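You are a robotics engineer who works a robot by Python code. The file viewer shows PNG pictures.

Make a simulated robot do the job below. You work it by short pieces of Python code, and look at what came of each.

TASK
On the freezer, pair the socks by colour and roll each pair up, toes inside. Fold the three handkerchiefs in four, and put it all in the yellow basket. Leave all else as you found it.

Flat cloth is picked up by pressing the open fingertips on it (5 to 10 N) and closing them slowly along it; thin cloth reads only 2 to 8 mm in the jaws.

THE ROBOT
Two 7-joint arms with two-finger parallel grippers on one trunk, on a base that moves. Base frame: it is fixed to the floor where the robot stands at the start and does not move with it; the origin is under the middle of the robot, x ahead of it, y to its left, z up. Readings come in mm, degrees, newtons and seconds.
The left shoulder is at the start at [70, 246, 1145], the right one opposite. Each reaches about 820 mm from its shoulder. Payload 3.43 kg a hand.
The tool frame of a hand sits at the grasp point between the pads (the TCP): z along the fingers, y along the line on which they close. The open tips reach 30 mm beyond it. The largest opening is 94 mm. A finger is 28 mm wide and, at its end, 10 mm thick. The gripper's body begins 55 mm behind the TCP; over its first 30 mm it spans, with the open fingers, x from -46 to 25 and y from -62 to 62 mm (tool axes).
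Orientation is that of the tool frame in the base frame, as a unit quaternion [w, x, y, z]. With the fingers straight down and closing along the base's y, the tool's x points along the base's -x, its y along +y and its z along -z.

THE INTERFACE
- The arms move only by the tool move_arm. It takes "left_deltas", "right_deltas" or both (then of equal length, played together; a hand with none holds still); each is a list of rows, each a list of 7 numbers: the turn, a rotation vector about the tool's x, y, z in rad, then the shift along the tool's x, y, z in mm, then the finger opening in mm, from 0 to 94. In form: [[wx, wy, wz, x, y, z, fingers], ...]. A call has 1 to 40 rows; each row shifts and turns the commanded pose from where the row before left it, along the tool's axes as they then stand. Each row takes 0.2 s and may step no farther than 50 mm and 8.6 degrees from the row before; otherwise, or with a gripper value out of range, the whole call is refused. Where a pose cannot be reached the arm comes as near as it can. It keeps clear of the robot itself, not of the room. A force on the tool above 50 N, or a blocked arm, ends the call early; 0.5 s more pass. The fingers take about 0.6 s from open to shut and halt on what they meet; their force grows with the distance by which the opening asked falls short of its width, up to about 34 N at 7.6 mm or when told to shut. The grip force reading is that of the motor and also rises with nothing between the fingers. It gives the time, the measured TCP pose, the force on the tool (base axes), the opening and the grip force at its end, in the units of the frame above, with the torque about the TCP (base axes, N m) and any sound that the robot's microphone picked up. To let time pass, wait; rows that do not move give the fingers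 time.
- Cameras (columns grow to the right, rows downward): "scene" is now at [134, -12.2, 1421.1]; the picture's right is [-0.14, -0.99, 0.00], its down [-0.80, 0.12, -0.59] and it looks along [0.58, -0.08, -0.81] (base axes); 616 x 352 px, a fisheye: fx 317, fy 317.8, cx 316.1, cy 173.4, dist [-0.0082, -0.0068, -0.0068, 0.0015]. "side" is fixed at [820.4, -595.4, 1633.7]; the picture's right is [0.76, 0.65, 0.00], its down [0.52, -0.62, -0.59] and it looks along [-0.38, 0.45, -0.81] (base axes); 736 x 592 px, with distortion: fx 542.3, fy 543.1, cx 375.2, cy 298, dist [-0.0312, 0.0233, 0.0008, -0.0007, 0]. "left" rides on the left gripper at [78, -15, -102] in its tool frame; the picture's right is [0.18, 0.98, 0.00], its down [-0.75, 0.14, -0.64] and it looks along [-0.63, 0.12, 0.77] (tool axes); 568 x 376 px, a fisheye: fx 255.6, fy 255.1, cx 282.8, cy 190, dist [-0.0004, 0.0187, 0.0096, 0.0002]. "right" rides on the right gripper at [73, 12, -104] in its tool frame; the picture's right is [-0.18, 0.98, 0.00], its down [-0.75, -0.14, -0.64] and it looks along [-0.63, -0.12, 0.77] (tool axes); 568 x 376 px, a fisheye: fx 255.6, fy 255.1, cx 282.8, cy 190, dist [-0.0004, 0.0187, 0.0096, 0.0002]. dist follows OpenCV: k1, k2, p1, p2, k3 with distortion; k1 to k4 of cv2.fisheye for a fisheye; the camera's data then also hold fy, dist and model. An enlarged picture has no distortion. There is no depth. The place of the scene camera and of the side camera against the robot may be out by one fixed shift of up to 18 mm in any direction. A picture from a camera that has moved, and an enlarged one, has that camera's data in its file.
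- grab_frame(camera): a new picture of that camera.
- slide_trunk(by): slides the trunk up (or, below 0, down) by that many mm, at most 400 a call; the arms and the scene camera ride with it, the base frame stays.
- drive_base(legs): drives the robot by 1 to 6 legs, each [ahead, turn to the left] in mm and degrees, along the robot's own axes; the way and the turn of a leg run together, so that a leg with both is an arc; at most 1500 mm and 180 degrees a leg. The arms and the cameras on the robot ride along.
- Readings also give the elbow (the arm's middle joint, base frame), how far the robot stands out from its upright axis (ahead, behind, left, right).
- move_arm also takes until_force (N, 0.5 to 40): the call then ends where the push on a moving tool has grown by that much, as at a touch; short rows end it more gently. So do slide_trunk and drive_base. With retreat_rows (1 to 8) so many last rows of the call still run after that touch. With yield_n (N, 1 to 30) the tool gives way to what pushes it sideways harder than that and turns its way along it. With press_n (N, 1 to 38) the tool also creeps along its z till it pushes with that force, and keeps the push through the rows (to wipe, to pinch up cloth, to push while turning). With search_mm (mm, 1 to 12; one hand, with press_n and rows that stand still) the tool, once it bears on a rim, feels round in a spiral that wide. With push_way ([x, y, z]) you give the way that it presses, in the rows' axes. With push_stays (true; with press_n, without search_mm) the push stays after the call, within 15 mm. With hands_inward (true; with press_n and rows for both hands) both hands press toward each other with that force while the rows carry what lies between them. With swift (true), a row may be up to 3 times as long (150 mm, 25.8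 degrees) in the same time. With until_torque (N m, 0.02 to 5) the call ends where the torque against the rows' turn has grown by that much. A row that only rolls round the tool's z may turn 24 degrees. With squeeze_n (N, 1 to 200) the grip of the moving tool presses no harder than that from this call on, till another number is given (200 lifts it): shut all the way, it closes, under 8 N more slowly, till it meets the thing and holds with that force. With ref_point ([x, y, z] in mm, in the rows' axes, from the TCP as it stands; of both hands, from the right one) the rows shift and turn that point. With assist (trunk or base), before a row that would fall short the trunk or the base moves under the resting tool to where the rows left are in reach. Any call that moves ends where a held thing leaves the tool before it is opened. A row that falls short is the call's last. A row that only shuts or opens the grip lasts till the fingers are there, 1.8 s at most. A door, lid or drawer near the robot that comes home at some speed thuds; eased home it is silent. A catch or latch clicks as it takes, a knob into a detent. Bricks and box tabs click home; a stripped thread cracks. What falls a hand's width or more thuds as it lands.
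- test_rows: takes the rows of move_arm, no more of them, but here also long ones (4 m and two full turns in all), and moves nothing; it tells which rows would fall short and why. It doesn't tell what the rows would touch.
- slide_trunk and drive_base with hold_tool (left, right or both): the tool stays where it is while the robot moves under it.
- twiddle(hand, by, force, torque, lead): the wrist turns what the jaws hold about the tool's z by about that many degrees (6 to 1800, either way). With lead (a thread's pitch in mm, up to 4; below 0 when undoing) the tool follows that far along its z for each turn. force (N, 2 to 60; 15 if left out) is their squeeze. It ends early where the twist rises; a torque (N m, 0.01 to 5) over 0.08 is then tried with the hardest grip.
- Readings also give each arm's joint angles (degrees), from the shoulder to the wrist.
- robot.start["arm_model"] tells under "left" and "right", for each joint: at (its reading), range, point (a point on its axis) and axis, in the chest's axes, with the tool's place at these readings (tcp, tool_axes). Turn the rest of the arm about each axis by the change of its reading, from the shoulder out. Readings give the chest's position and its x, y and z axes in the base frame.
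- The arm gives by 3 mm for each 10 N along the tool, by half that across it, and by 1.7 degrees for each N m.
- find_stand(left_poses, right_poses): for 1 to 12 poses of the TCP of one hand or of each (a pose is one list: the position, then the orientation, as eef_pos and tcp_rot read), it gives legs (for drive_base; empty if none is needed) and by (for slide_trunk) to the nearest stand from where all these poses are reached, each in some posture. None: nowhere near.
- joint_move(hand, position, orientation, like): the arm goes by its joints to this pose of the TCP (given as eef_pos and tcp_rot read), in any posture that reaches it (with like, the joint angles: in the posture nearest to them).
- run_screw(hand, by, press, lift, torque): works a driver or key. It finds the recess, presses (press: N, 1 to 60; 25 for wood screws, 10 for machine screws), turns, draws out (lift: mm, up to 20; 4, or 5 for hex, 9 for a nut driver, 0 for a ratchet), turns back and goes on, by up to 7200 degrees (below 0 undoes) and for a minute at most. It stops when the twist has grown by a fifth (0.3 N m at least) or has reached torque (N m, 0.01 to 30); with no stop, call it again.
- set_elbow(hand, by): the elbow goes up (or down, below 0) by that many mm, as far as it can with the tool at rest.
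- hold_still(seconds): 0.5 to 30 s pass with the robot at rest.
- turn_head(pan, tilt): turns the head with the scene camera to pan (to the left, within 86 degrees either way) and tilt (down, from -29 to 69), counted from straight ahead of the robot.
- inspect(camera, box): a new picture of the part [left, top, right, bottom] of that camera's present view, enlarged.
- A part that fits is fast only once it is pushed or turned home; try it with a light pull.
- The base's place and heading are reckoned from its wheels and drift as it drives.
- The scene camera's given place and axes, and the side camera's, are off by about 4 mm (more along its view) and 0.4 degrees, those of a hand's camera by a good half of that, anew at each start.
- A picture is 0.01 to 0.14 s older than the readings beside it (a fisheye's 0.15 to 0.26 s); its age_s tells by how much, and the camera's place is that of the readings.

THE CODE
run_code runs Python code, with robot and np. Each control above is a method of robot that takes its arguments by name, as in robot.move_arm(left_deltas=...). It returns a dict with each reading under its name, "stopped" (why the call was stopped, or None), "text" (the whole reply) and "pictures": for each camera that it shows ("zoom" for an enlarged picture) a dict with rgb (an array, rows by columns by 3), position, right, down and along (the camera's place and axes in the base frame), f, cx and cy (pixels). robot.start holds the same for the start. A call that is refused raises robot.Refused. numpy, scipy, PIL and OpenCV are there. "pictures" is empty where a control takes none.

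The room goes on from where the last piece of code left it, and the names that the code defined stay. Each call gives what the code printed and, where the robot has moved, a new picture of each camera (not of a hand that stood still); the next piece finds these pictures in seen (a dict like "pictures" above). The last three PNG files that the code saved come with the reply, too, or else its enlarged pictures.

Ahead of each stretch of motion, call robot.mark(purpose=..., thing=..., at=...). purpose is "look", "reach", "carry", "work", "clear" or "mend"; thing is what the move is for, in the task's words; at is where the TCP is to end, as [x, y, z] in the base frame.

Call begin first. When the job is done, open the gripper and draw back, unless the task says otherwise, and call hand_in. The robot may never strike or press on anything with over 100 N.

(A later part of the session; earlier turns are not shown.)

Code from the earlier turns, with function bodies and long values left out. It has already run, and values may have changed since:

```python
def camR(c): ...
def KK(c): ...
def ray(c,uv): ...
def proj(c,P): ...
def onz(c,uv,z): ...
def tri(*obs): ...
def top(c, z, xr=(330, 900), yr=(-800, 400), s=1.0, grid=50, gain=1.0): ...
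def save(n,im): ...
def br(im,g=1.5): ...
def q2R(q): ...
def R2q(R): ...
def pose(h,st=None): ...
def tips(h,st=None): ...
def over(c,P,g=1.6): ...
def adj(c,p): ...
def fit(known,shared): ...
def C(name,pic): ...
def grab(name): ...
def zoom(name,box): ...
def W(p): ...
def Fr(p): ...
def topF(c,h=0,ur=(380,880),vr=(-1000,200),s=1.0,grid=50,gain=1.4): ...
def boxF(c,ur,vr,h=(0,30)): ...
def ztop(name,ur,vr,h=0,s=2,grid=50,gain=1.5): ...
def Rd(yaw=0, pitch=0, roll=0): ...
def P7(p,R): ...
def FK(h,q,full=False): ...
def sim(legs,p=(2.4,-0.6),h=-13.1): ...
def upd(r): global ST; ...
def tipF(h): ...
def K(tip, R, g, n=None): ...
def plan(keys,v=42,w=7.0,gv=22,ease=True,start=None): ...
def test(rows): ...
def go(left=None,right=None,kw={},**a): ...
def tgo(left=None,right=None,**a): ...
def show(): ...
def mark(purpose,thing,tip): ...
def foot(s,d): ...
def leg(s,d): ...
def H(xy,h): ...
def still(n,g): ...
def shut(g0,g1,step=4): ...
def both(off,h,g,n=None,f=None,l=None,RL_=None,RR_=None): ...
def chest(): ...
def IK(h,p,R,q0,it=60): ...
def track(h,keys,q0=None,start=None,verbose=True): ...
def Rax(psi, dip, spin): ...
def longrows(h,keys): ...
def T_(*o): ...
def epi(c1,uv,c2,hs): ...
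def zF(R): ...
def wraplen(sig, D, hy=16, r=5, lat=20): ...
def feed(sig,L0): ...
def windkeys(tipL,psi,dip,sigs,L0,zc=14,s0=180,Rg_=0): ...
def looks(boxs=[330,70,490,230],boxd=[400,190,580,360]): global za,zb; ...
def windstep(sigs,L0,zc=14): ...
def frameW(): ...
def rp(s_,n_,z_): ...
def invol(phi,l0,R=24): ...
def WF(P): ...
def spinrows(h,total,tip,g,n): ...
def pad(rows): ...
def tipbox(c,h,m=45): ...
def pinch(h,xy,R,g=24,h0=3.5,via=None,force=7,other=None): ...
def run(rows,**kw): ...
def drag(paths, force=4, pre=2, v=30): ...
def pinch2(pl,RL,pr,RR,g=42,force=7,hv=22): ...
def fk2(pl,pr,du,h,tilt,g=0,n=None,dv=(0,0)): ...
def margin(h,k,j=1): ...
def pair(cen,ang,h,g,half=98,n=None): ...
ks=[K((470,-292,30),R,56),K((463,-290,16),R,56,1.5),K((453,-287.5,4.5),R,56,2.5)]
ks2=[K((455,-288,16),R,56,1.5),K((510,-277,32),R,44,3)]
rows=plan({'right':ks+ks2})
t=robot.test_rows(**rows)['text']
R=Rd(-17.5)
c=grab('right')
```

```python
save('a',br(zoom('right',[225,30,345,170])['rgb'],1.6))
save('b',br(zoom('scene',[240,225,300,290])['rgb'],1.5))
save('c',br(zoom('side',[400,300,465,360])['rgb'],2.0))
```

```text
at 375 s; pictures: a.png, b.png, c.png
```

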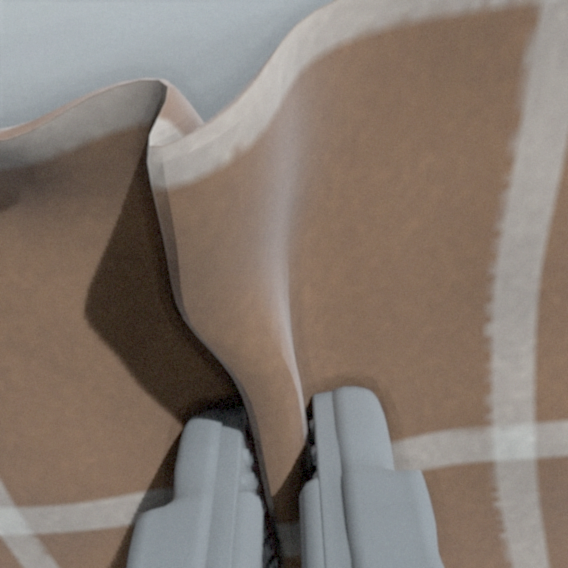

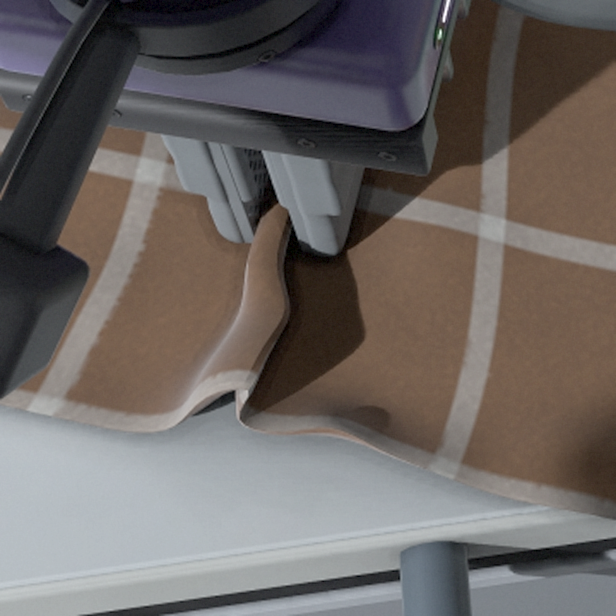

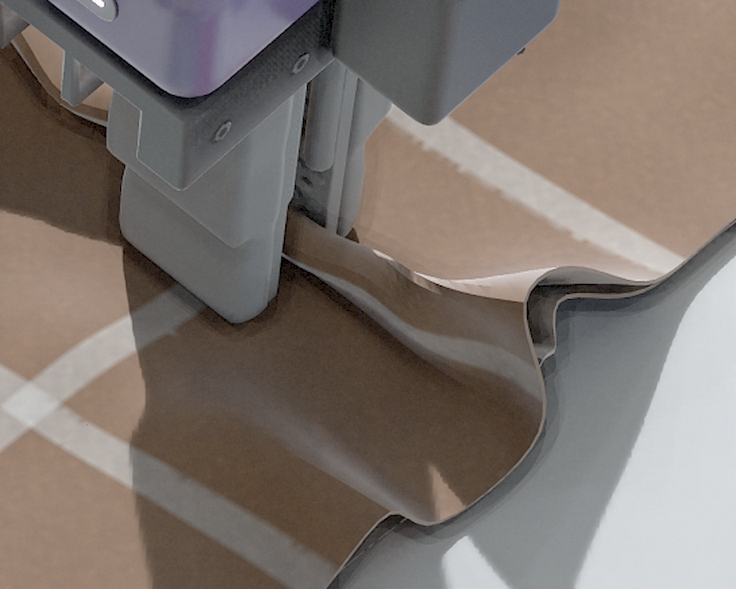

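```python
mark('work','brown handkerchief',(535,-320,168))
go(right=[K((514,-272,20),Rd(-17.5),0,3),K((516,-272,70),Rd(-17.5),0,2),K((522,-280,135),Rd(-14),0,3),K((535,-320,168),Rd(-6),0,2)],v=24); show()
c=grab('right'); save('c',br(c['rgb'],1.4))
save('a',br(zoom('scene',[200,130,390,290])['rgb'],1.3))
save('b',br(zoom('side',[350,240,510,420])['rgb'],1.7))
```

```text
left tip [530.5 -50.1  89.3] z [-0. -0. -1.] y [ 1.   -0.04 -0.  ] gap 43.6 gf 0.1 F [0.3, -1.8, -0.6] q [162.2, 44.9, 12.5, 127.2, -39.5, -68.1, -33.6] elb [290. 119. 473.]
right tip [ 536.6 -319.8  165.9] z [-0.   -0.01 -1.  ] y [ 0.1   0.99 -0.01] gap 9.8 gf 29.2 F [-0.7, 0.6, -0.5] q [126.3, 17.6, 71.4, 103.6, -29.4, -93.1, 110.7] elb [ 438. -634.  443.]
t 378.0 stopped None chest [201.8, -290.3, 1147.4]
at 379 s; pictures: scene, right, side, c.png, a.png, b.png
```

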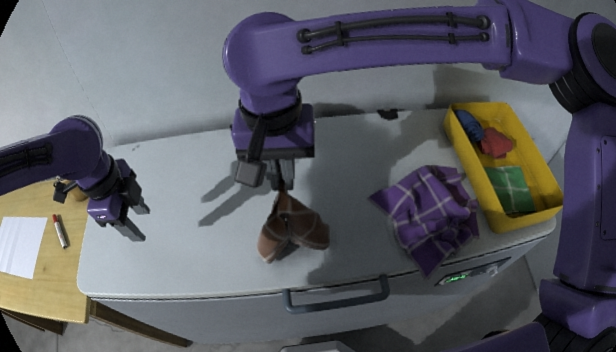

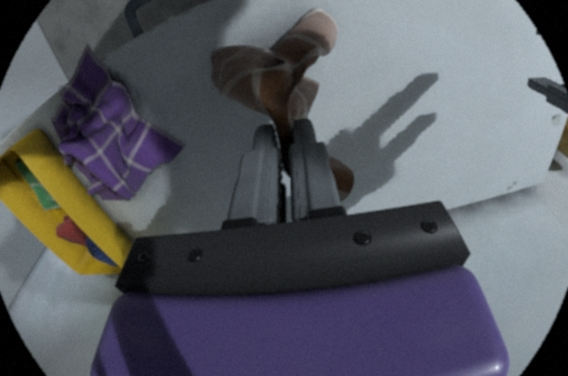

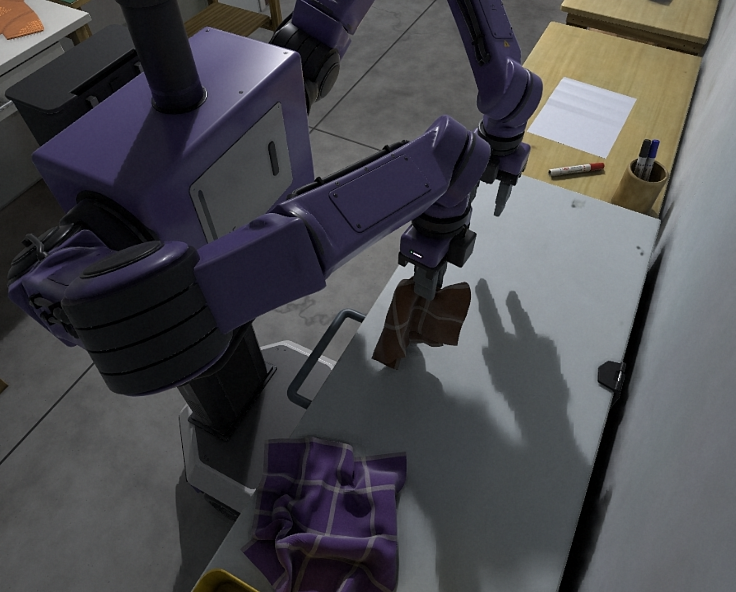

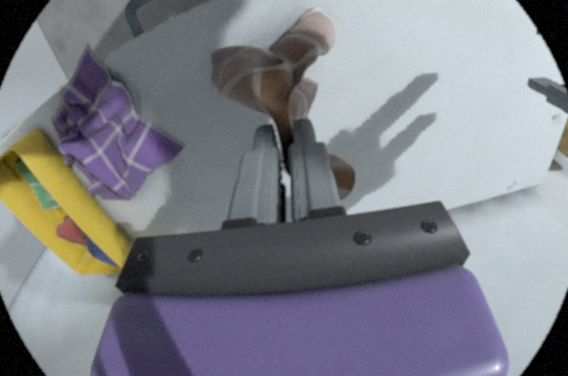

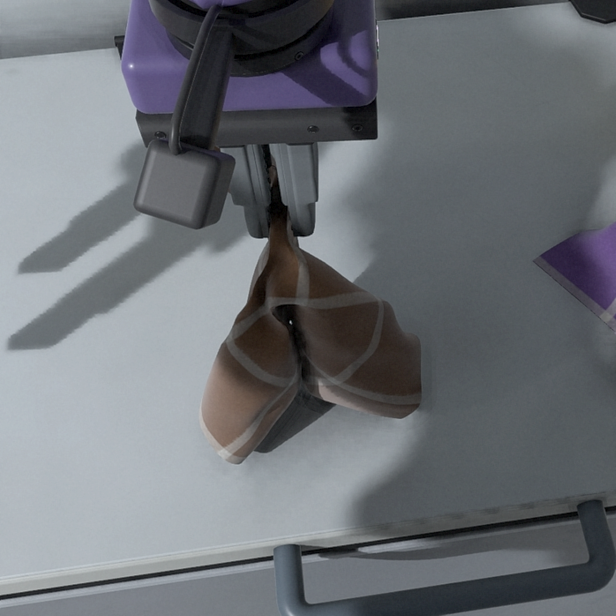

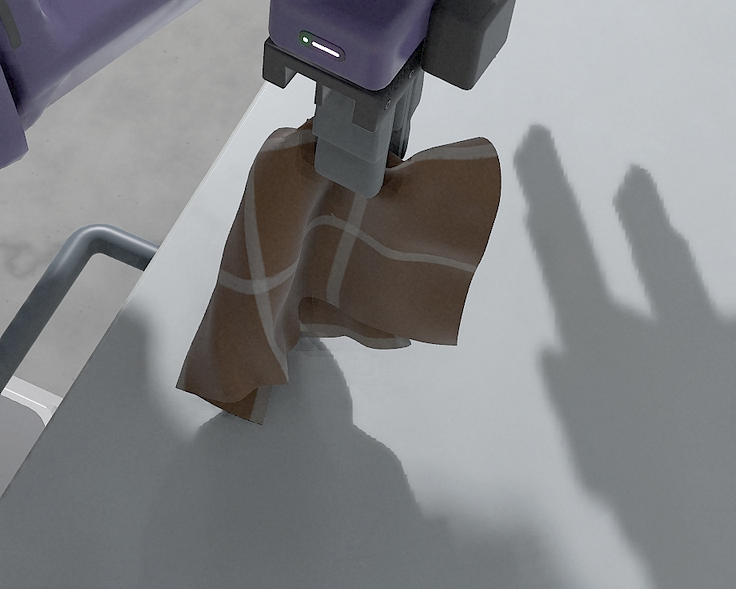

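```python
R=Rd(0)
mark('carry','brown handkerchief',(547,-864,21))
r1=plan({'right':[K((545,-540,195),R,0,6),K((547,-712,178),R,0,5),K((547,-765,135),R,0,3.5),K((547,-803,86),R,0,3.5),K((547,-838,48),R,0,3.5),K((547,-864,22),R,0,3)]})
print(robot.test_rows(**r1)['text'],len(r1['right_deltas']))
run(r1); show()
c=grab('right'); save('c',br(c['rgb'],1.7))
save('a',br(zoom('scene',[455,130,565,240])['rgb'],1.4))
```

```text
every row is in reach 26
left tip [530.4 -50.5  89.5] z [-0. -0. -1.] y [ 1.   -0.04 -0.  ] gap 43.6 gf 0.2 F [0.3, -1.7, -0.2] q [162.3, 44.9, 12.5, 127.1, -39.5, -68.1, -33.6] elb [290. 119. 473.]
right tip [ 547.8 -863.6   18.7] z [-0.    0.01 -1.  ] y [-0.    1.    0.01] gap 9.8 gf 28.9 F [-0.3, 0.0, 0.5] q [131.1, 95.3, 44.8, 98.4, -60.8, -104.5, 37.6] elb [ 213. -864.  262.]
t 384.7 stopped None chest [201.7, -290.7, 1147.1]
at 385 s; pictures: scene, right, side, c.png, a.png
```

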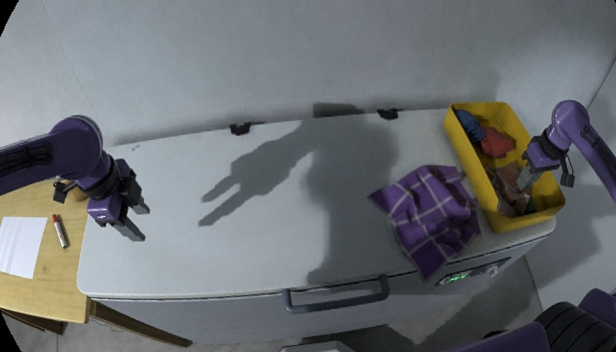

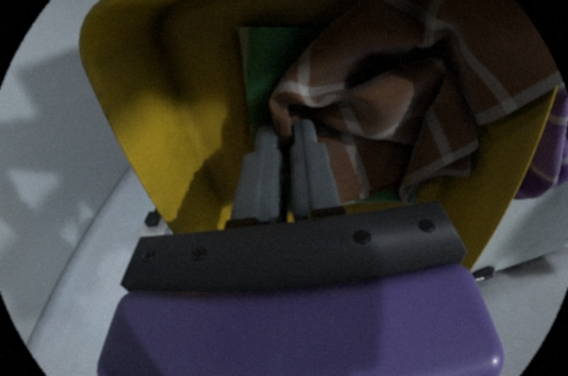

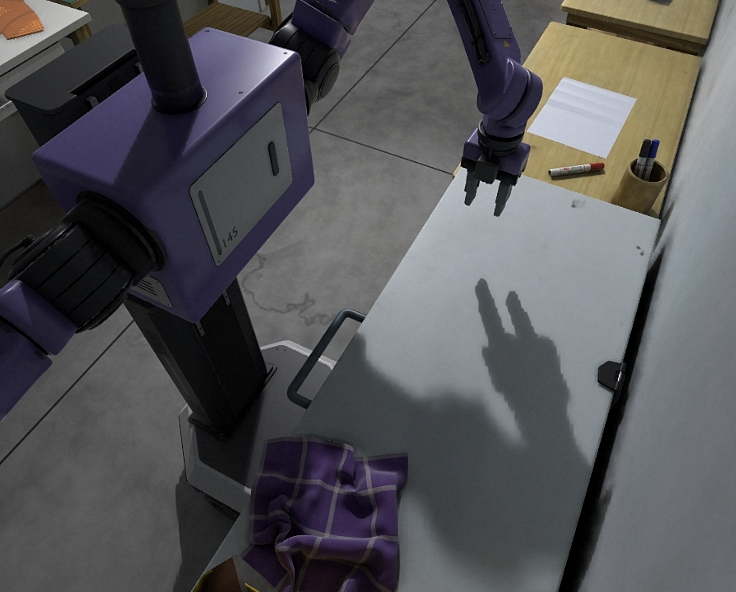

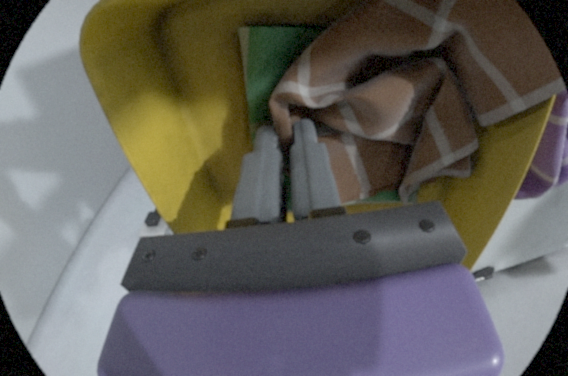

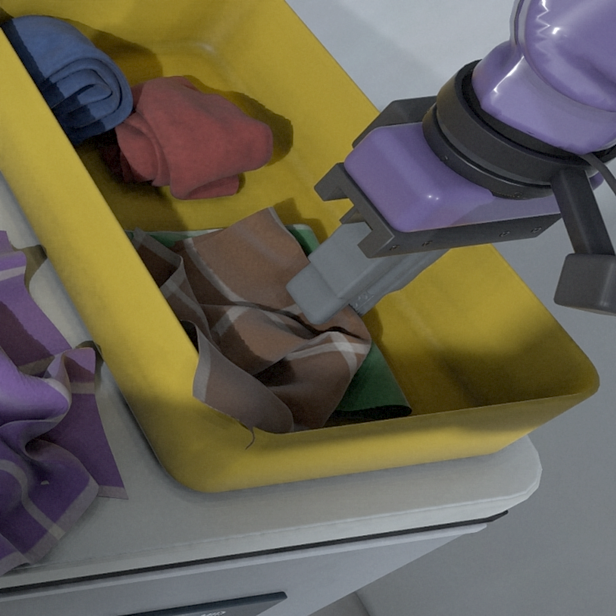

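```python
R=Rd(0)
mark('mend','brown handkerchief',(560,-330,262))
r1=plan({'right':[K((543,-850,90),R,0,3),K((535,-815,200),R,0,3.5),K((535,-740,280),R,0,3),K((545,-520,285),R,0),K((555,-330,262),R,0)]})
t=robot.test_rows(**r1)['text'];print(t,len(r1['right_deltas']))
if 'every row' in t:
    run(r1); show()
    save('a',br(zoom('scene',[200,90,400,290])['rgb'],1.3))
    save('b',br(zoom('side',[350,200,540,420])['rgb'],1.7))
    save('c',br(zoom('scene',[380,100,570,290])['rgb'],1.4))
```

```text
every row is in reach 21
left tip [530.4 -50.6  89.6] z [-0. -0. -1.] y [ 1.   -0.04 -0.  ] gap 43.6 gf 0.0 F [0.7, -1.5, -0.4] q [162.3, 44.9, 12.5, 127.1, -39.4, -68.2, -33.6] elb [290. 119. 473.]
right tip [ 555.4 -329.5  262.1] z [-0.  0. -1.] y [-0.  1.  0.] gap 9.8 gf 29.4 F [0.0, -0.3, -0.5] q [128.7, 18.7, 79.8, 92.8, -16.9, -112.0, 108.0] elb [ 427. -638.  455.]
t 390.1 stopped None chest [201.7, -290.8, 1146.6]
at 392 s; pictures: scene, right, side, a.png, b.png, c.png
```

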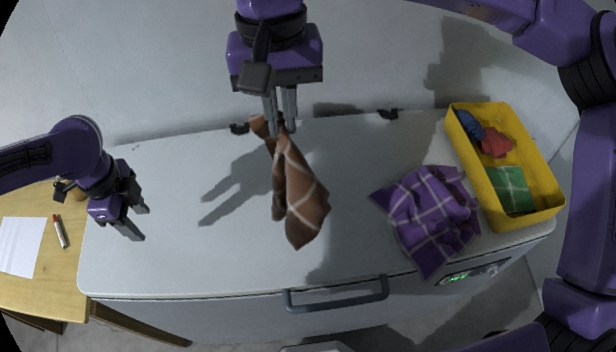

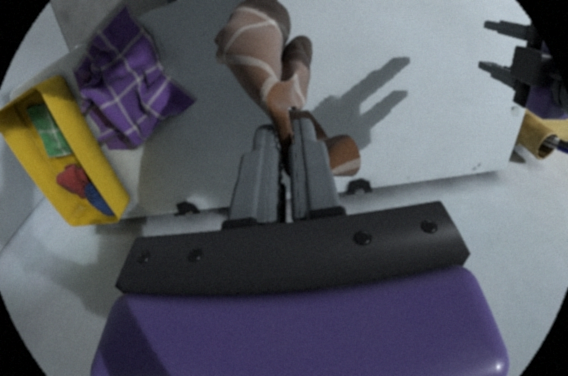

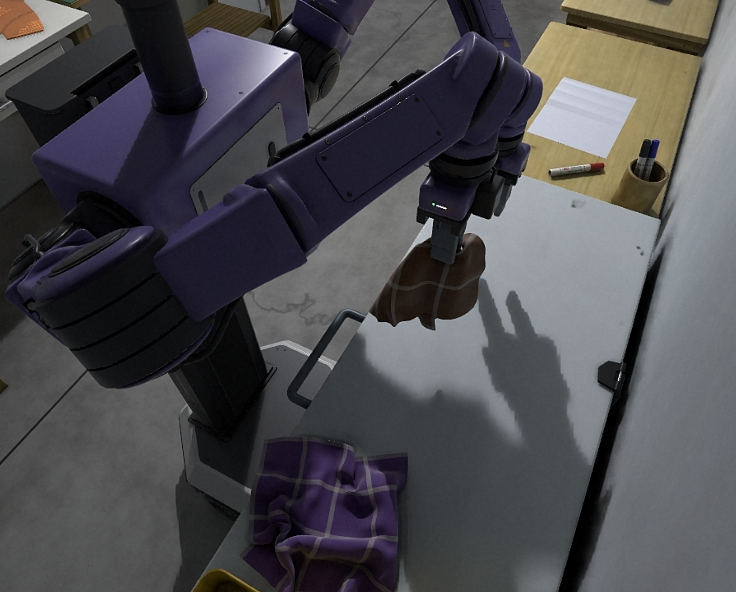

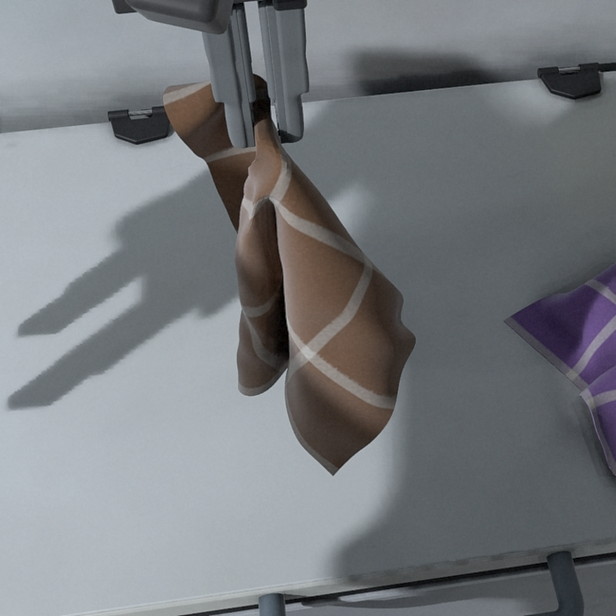

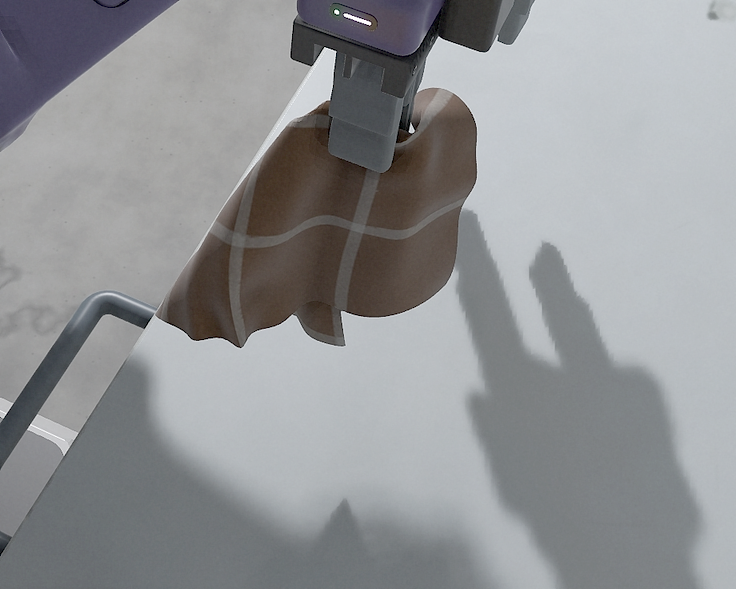

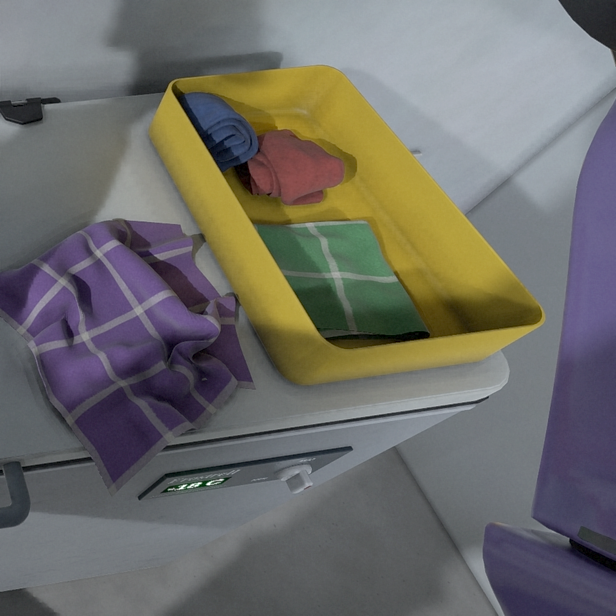

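```python
R=Rd(0)
mark('mend','brown handkerchief',(700,-300,12))
r1=plan({'right':[K((562,-322,212),R,0,2),K((625,-310,105),R,0,4),K((672,-303,35),R,0,3),K((700,-300,12),R,0,2)]})
t=robot.test_rows(**r1)['text'];print(t,len(r1['right_deltas']))
if 'every row' in t:
    run(r1); show()
    save('a',ztop('scene',(400,840),(-520,-100),2,2,gain=1.6))
    save('b',br(zoom('side',[370,260,610,480])['rgb'],1.7))
    c=grab('right'); save('c',br(c['rgb'],1.5))
```

```text
every row is in reach 12
left tip [530.5 -50.1  89.3] z [-0. -0. -1.] y [ 1.   -0.04 -0.  ] gap 43.6 gf 0.1 F [0.7, -1.8, -0.4] q [162.3, 44.9, 12.5, 127.2, -39.5, -68.1, -33.6] elb [290. 119. 473.]
right tip [ 700.5 -301.2   11.1] z [-0. -0. -1.] y [-0.  1. -0.] gap 9.8 gf 29.1 F [0.3, -0.3, -0.3] q [94.9, 2.2, 72.1, 60.0, -49.0, -92.5, 83.3] elb [ 493. -556.  298.]
t 395.6 stopped None chest [201.7, -290.2, 1147.0]
at 396 s; pictures: scene, right, side, a.png, b.png, c.png
```

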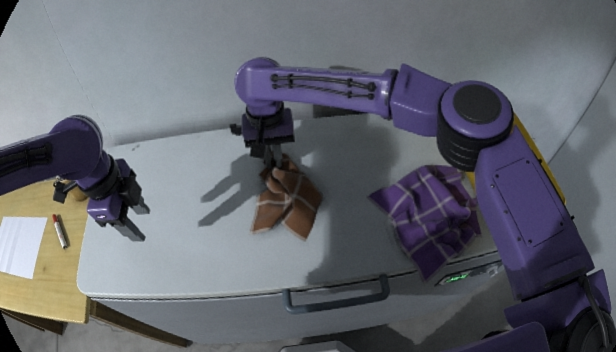

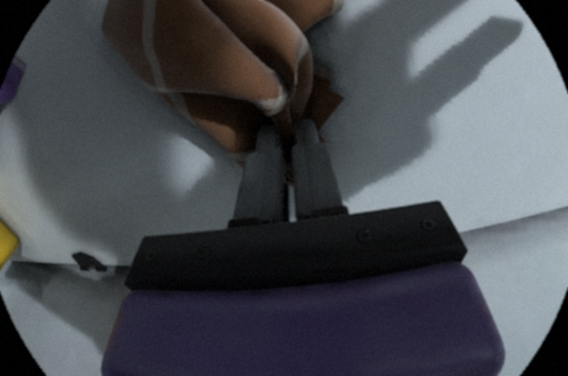

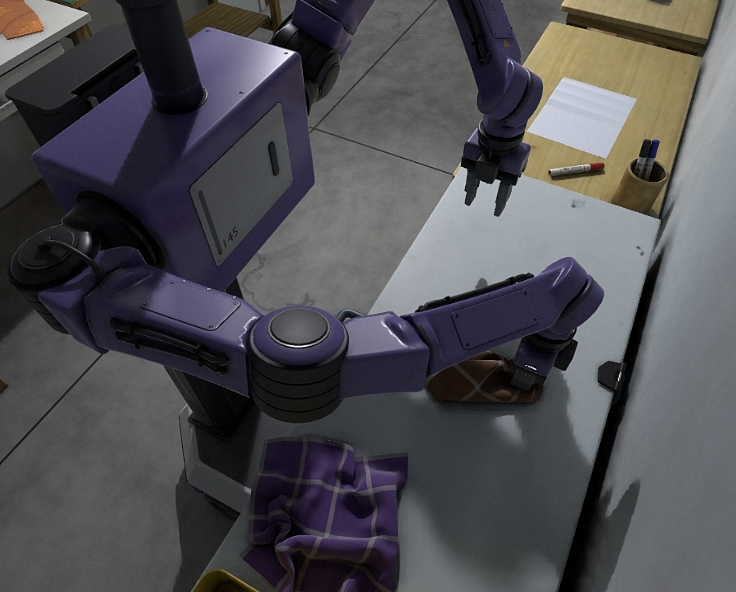

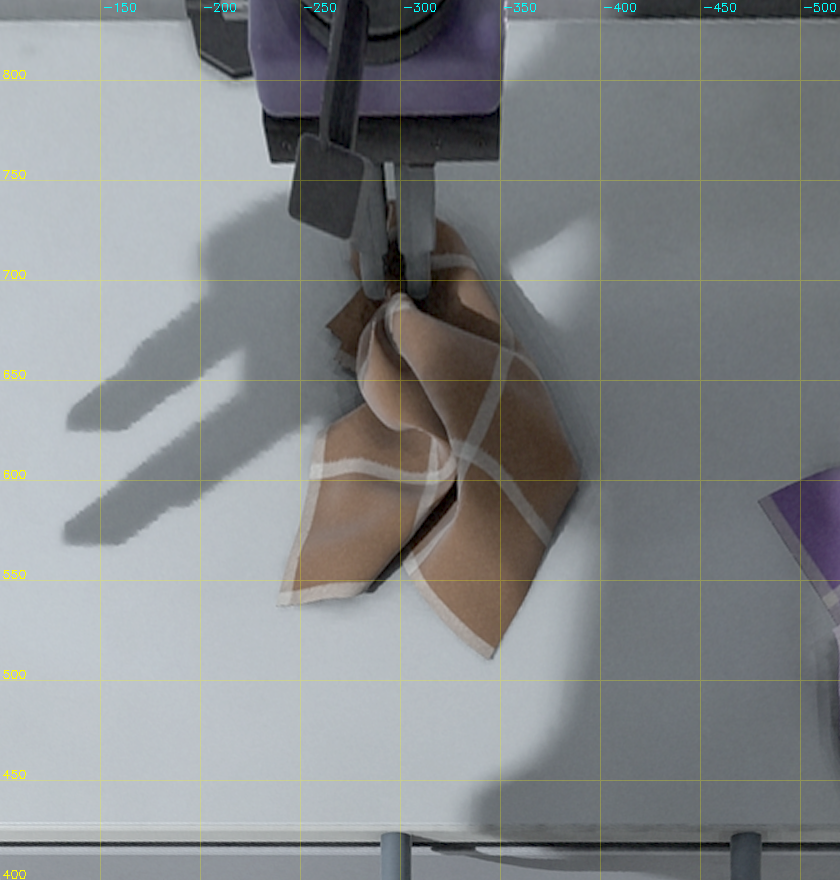

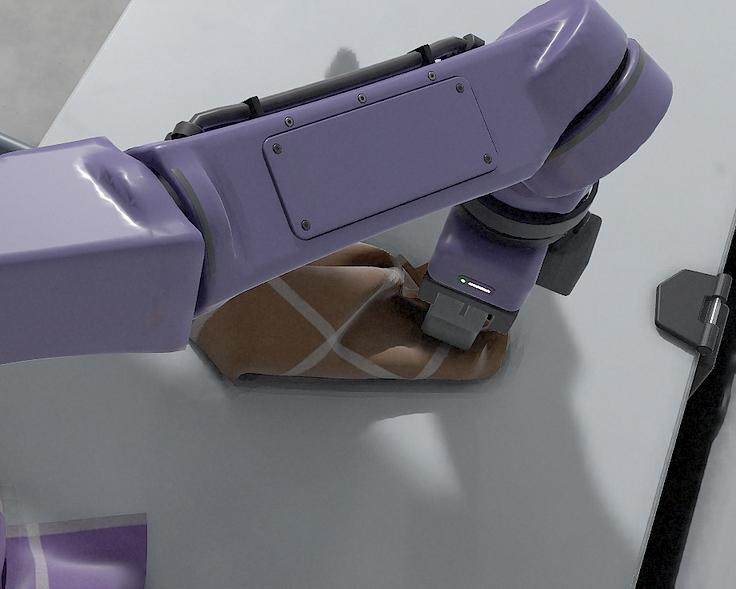

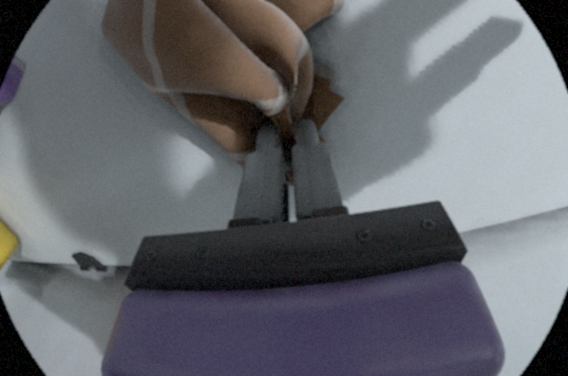

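```python
mark('mend','brown handkerchief',(548,-235,45))
Rr=[K((700,-301,12),Rd(0),34,2.5),K((702,-303,70),Rd(3),34,2),K((640,-400,95),Rd(45),16),K((560,-440,85),Rd(80),4)]
L=[K((530,-50,89),Rd(-92),40,2.5),K((531,-60,88),Rd(-92),30,2),K((540,-150,70),Rd(-92),10),K((546,-225,45),Rd(-92),4)]
rows=plan({'left':L,'right':Rr}); t=robot.test_rows(**rows)['text']; print(t,len(rows['left_deltas']))
if 'every row' in t:
    run(rows); show()
    save('a',ztop('scene',(400,840),(-520,-100),2,2,gain=1.6))
    save('b',br(zoom('side',[370,260,610,480])['rgb'],1.7))
    c=grab('left'); save('c',br(c['rgb'],1.5))
```

```text
every row is in reach 17
left tip [ 546.2 -225.6   44.9] z [-0.  0. -1.] y [ 1.   -0.03 -0.  ] gap 4.6 gf 0.1 F [0.6, -1.3, -0.4] q [140.0, 16.1, 35.7, 117.6, -35.1, -53.8, -17.8] elb [399. -17. 483.]
right tip [ 559.8 -439.    84.9] z [ 0. -0. -1.] y [-0.98  0.18 -0.  ] gap 3.8 gf 0.1 F [3.1, -0.6, 0.2] q [97.6, 43.3, 85.8, 116.2, -50.4, -107.4, 27.3] elb [ 432. -750.  311.]
t 400.2 stopped None chest [201.8, -290.4, 1147.1]
at 400 s; pictures: scene, right, left, side, a.png, b.png, c.png
```

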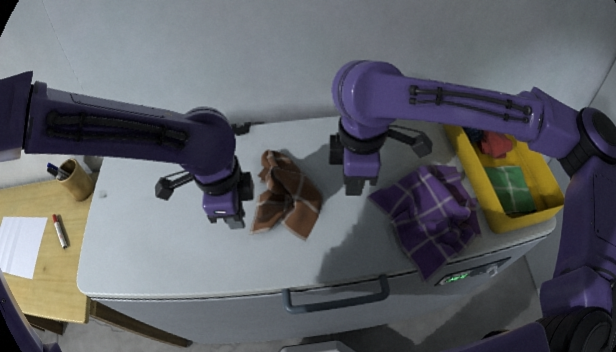

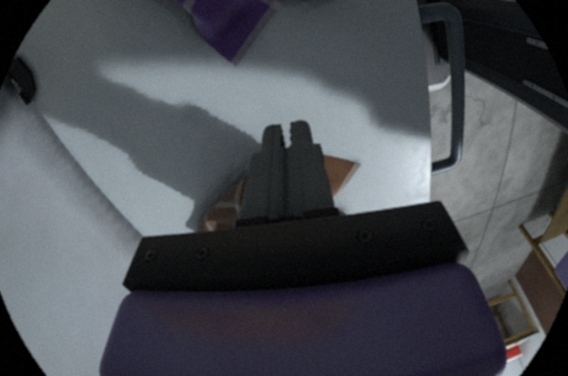

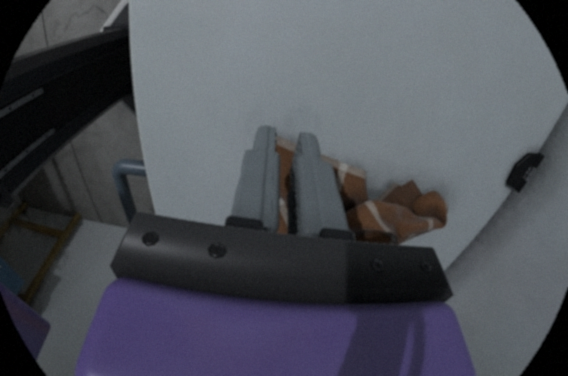

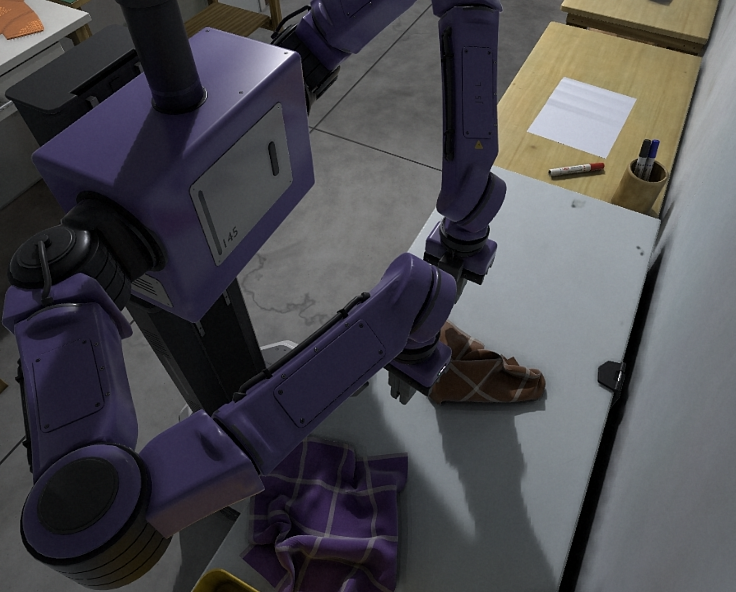

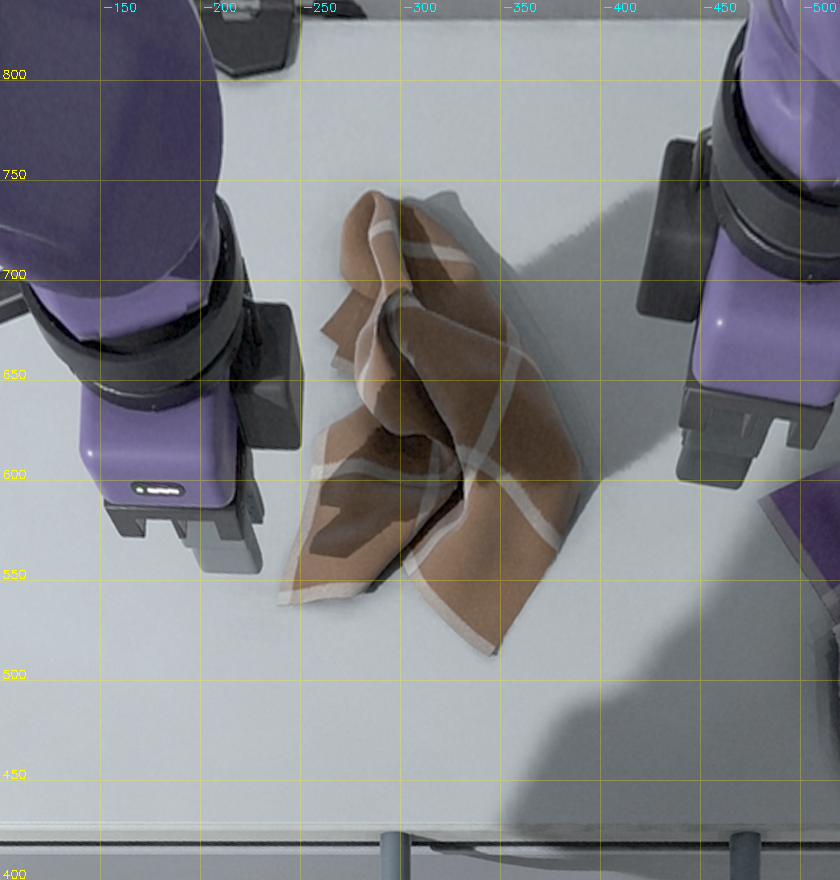

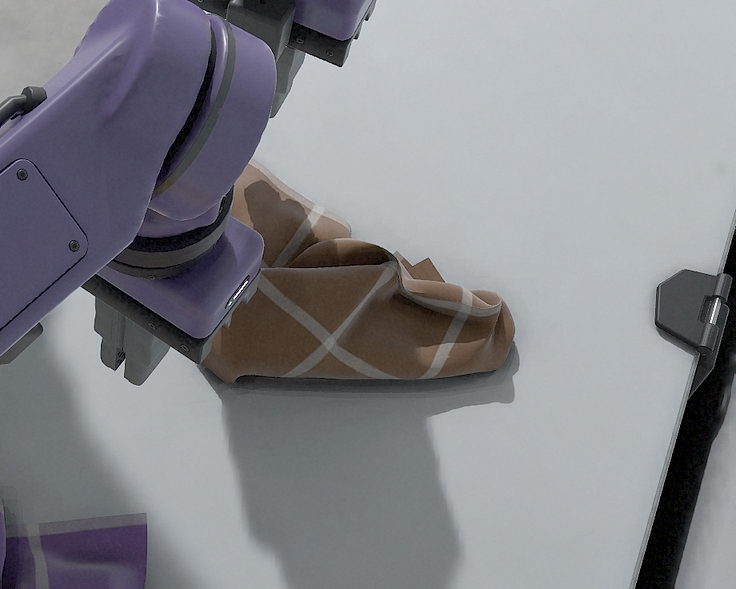

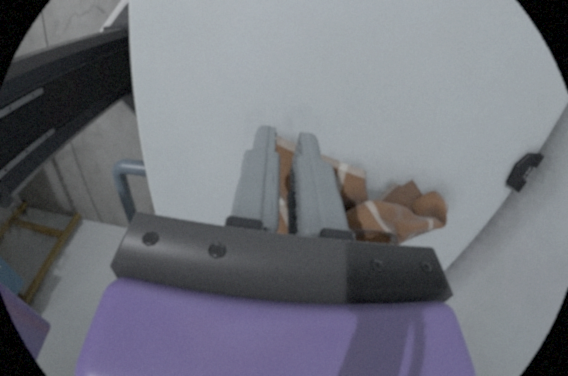

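```python
R=Rd(-92)
mark('mend','brown handkerchief',(540,-120,2))
go(left=[K((553,-257,20),R,4,2),K((553,-258,4),R,4,2)])
drag({'left':[((540,-120),R,4)]},force=4.5,pre=3,v=30); show()
save('a',ztop('scene',(400,840),(-480,-60),2,2,gain=1.6))
save('b',ztop('side',(400,840),(-480,-60),2,2,gain=2))
```

```text
left tip [ 539.9 -120.7    1.3] z [ 0. -0. -1.] y [ 1.   -0.03  0.  ] gap 4.0 gf 0.0 F [1.3, -2.8, 5.1] q [142.1, 25.9, 19.2, 124.1, -47.0, -44.4, -28.3] elb [384.  37. 474.]
right tip [ 559.2 -439.4   85. ] z [ 0.  0. -1.] y [-0.98  0.18 -0.  ] gap 3.8 gf 0.1 F [3.4, -1.3, 0.4] q [97.6, 43.3, 85.8, 116.2, -50.4, -107.4, 27.3] elb [ 432. -750.  311.]
t 404.5 stopped None chest [201.4, -291.1, 1147.1]
at 405 s; pictures: scene, left, side, a.png, b.png
```

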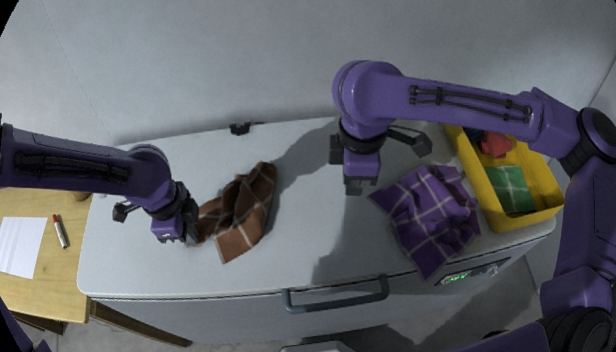

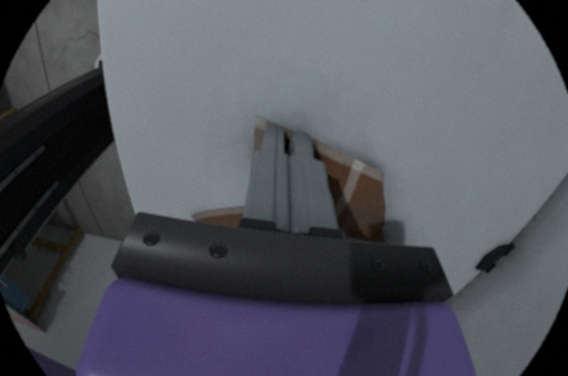

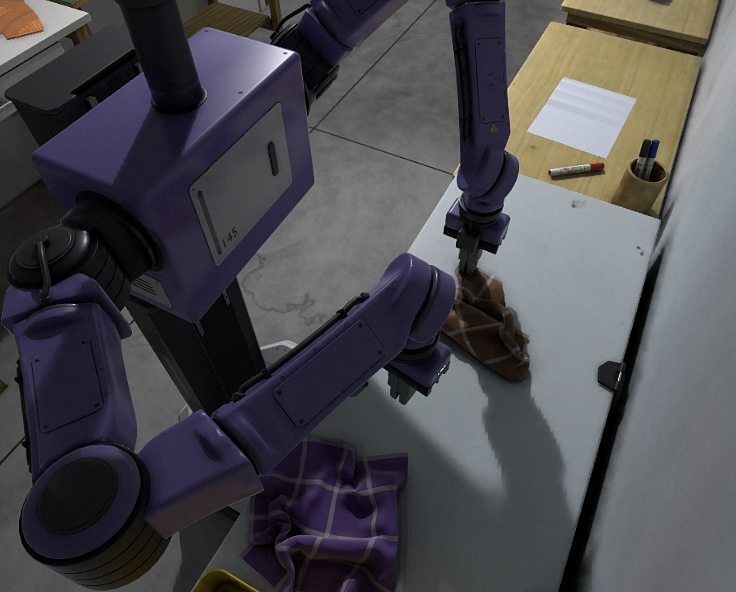

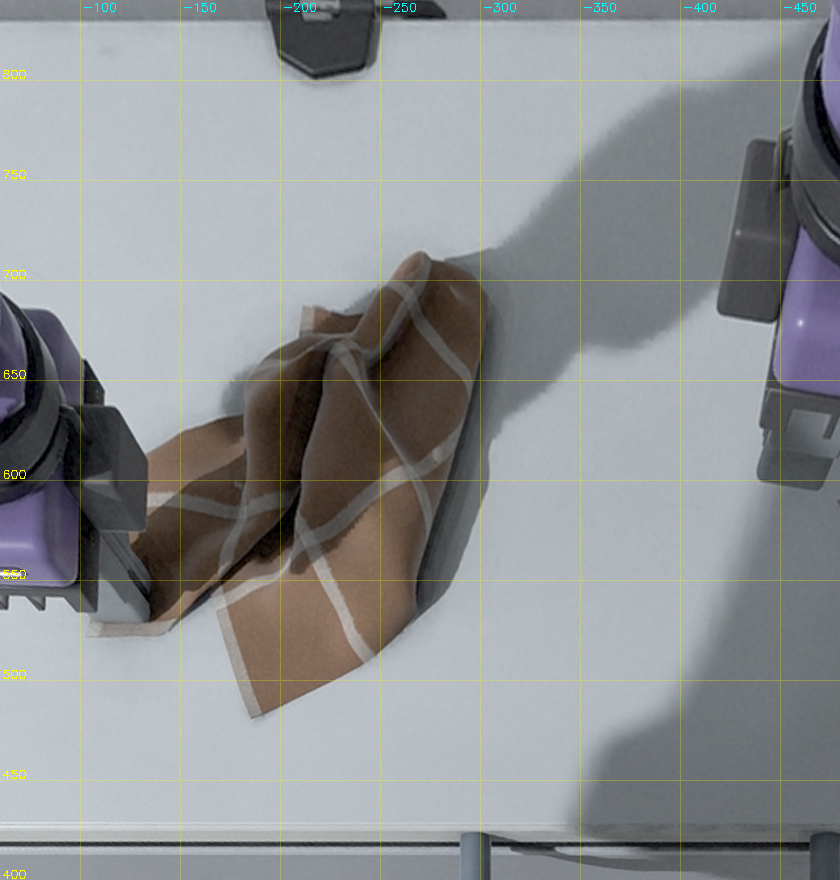

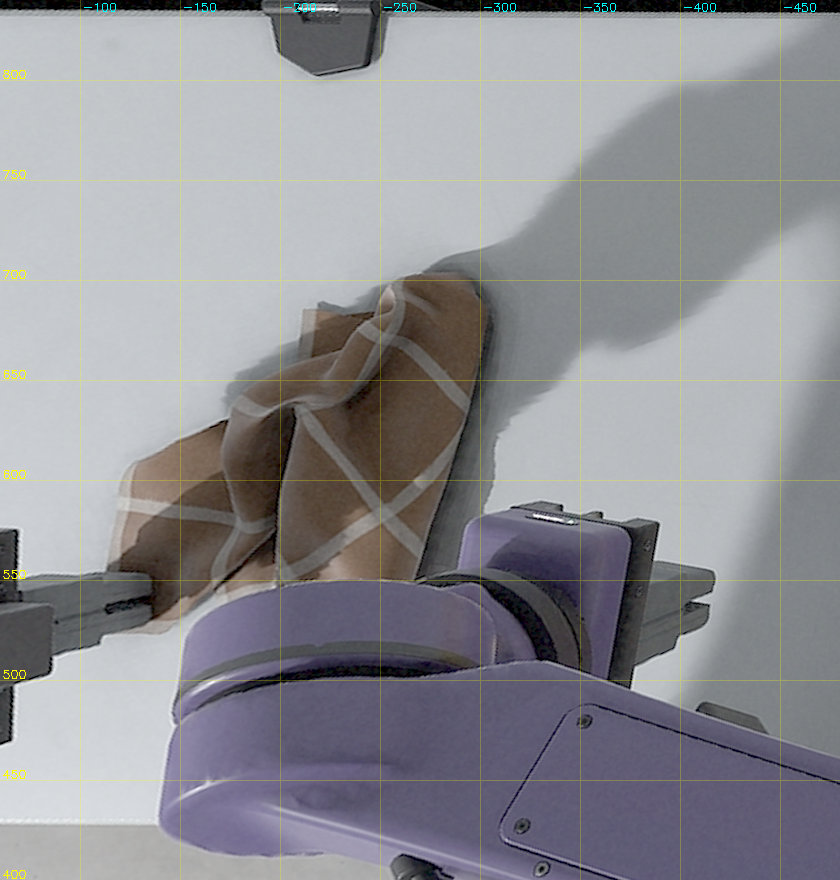

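```python
R=Rd(-97)
mark('mend','brown handkerchief',(565,-137,2))
go(left=[K((543,-121,16),Rd(-93),8,1.5),K((563,-134,22),R,44,2),K((565,-137,4),R,44,2)])
run({'left_deltas':still(3,44)+shut(44,0,3.5)+still(1,0)},press_n=7); show()
c=grab('left'); save('c',br(c['rgb'],1.5))
save('a',br(zoom('scene',[150,150,300,280])['rgb'],1.3))
```

```text
left tip [ 565.  -136.6    1.7] z [ 0.01 -0.01 -1.  ] y [ 0.99 -0.13  0.01] gap 9.3 gf 34.3 F [2.0, -1.6, 6.6] q [138.0, 24.5, 23.1, 118.3, -44.3, -47.2, -33.9] elb [399.  29. 463.]
right tip [ 559.2 -438.9   85.2] z [ 0. -0. -1.] y [-0.98  0.18 -0.  ] gap 3.8 gf 0.0 F [3.1, -1.6, 0.5] q [97.6, 43.3, 85.9, 116.2, -50.4, -107.4, 27.3] elb [ 432. -750.  311.]
t 410.7 stopped None chest [201.1, -290.5, 1147.2]
at 411 s; pictures: scene, left, side, c.png, a.png
```

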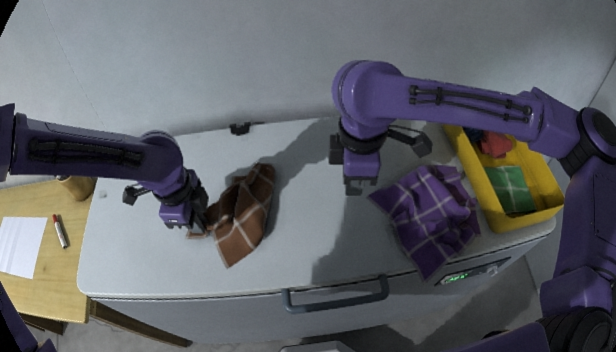

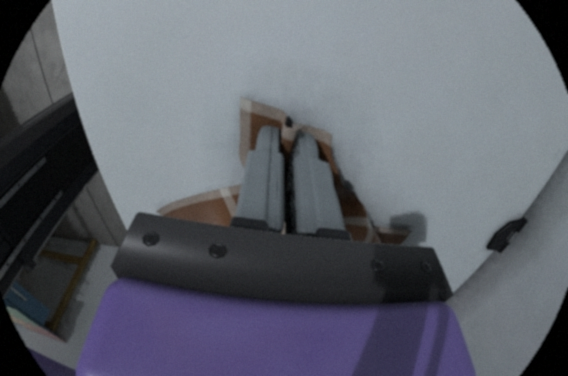

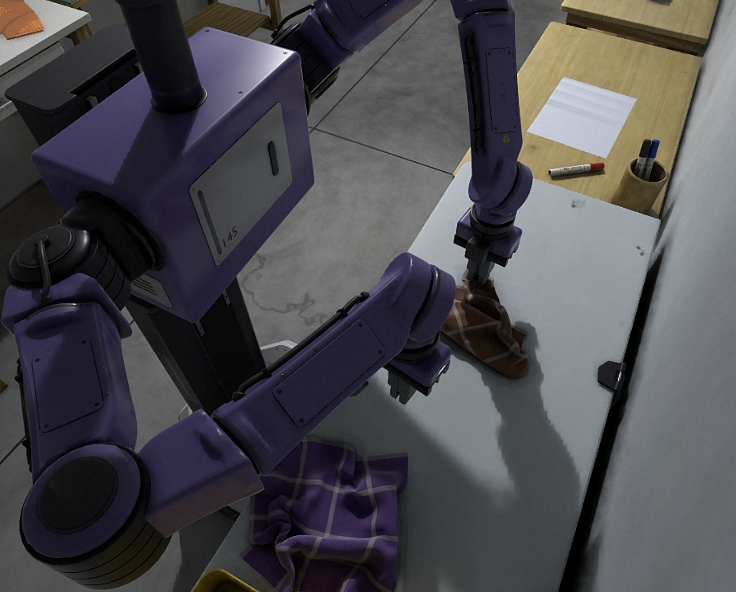

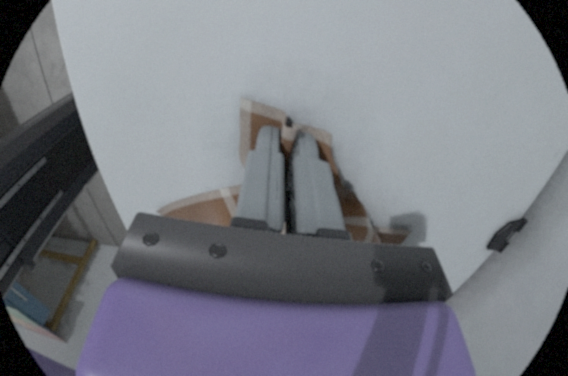

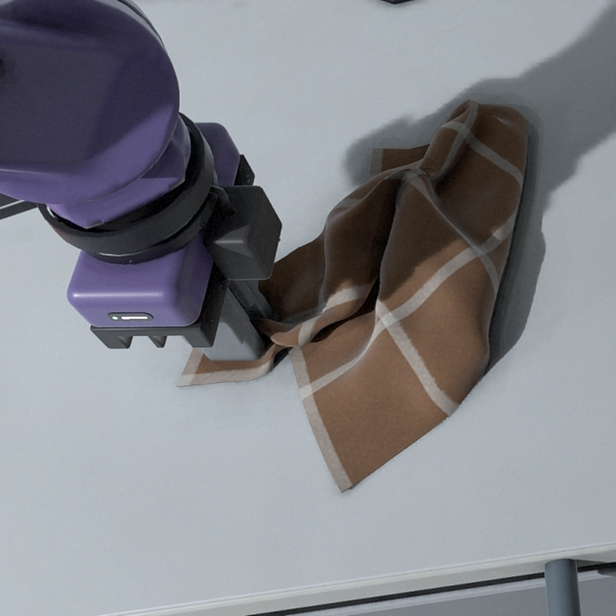

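```python
mark('mend','brown handkerchief',(560,-20,70))
L=[K((566,-135,60),Rd(-97),0,3),K((566,-105,135),Rd(-97),0,3),K((560,-20,75),Rd(-97),0,4)]
rows=plan({'left':L}); t=robot.test_rows(**rows)['text']; print(t)
if 'every row' in t:
    run(rows); show()
    save('a',ztop('scene',(400,840),(-380,60),2,2,gain=1.6))
    save('b',br(zoom('side',[400,180,600,400])['rgb'],1.7))
    save('c',br(zoom('scene',[100,130,300,290])['rgb'],1.3))
```

```text
every row is in reach
left tip [559.2 -19.5  72.4] z [-0.01  0.01 -1.  ] y [ 0.99 -0.12 -0.01] gap 9.2 gf 33.7 F [1.0, -2.2, -0.7] q [157.0, 44.6, 11.1, 119.9, -40.2, -66.9, -44.6] elb [307. 118. 464.]
right tip [ 559.6 -439.    85. ] z [ 0. -0. -1.] y [-0.98  0.18 -0.  ] gap 3.8 gf 0.1 F [3.2, -1.6, 0.2] q [97.6, 43.3, 85.9, 116.2, -50.4, -107.4, 27.3] elb [ 432. -750.  311.]
t 413.4 stopped None chest [201.6, -290.5, 1147.2]
at 413 s; pictures: scene, left, side, a.png, b.png, c.png
```

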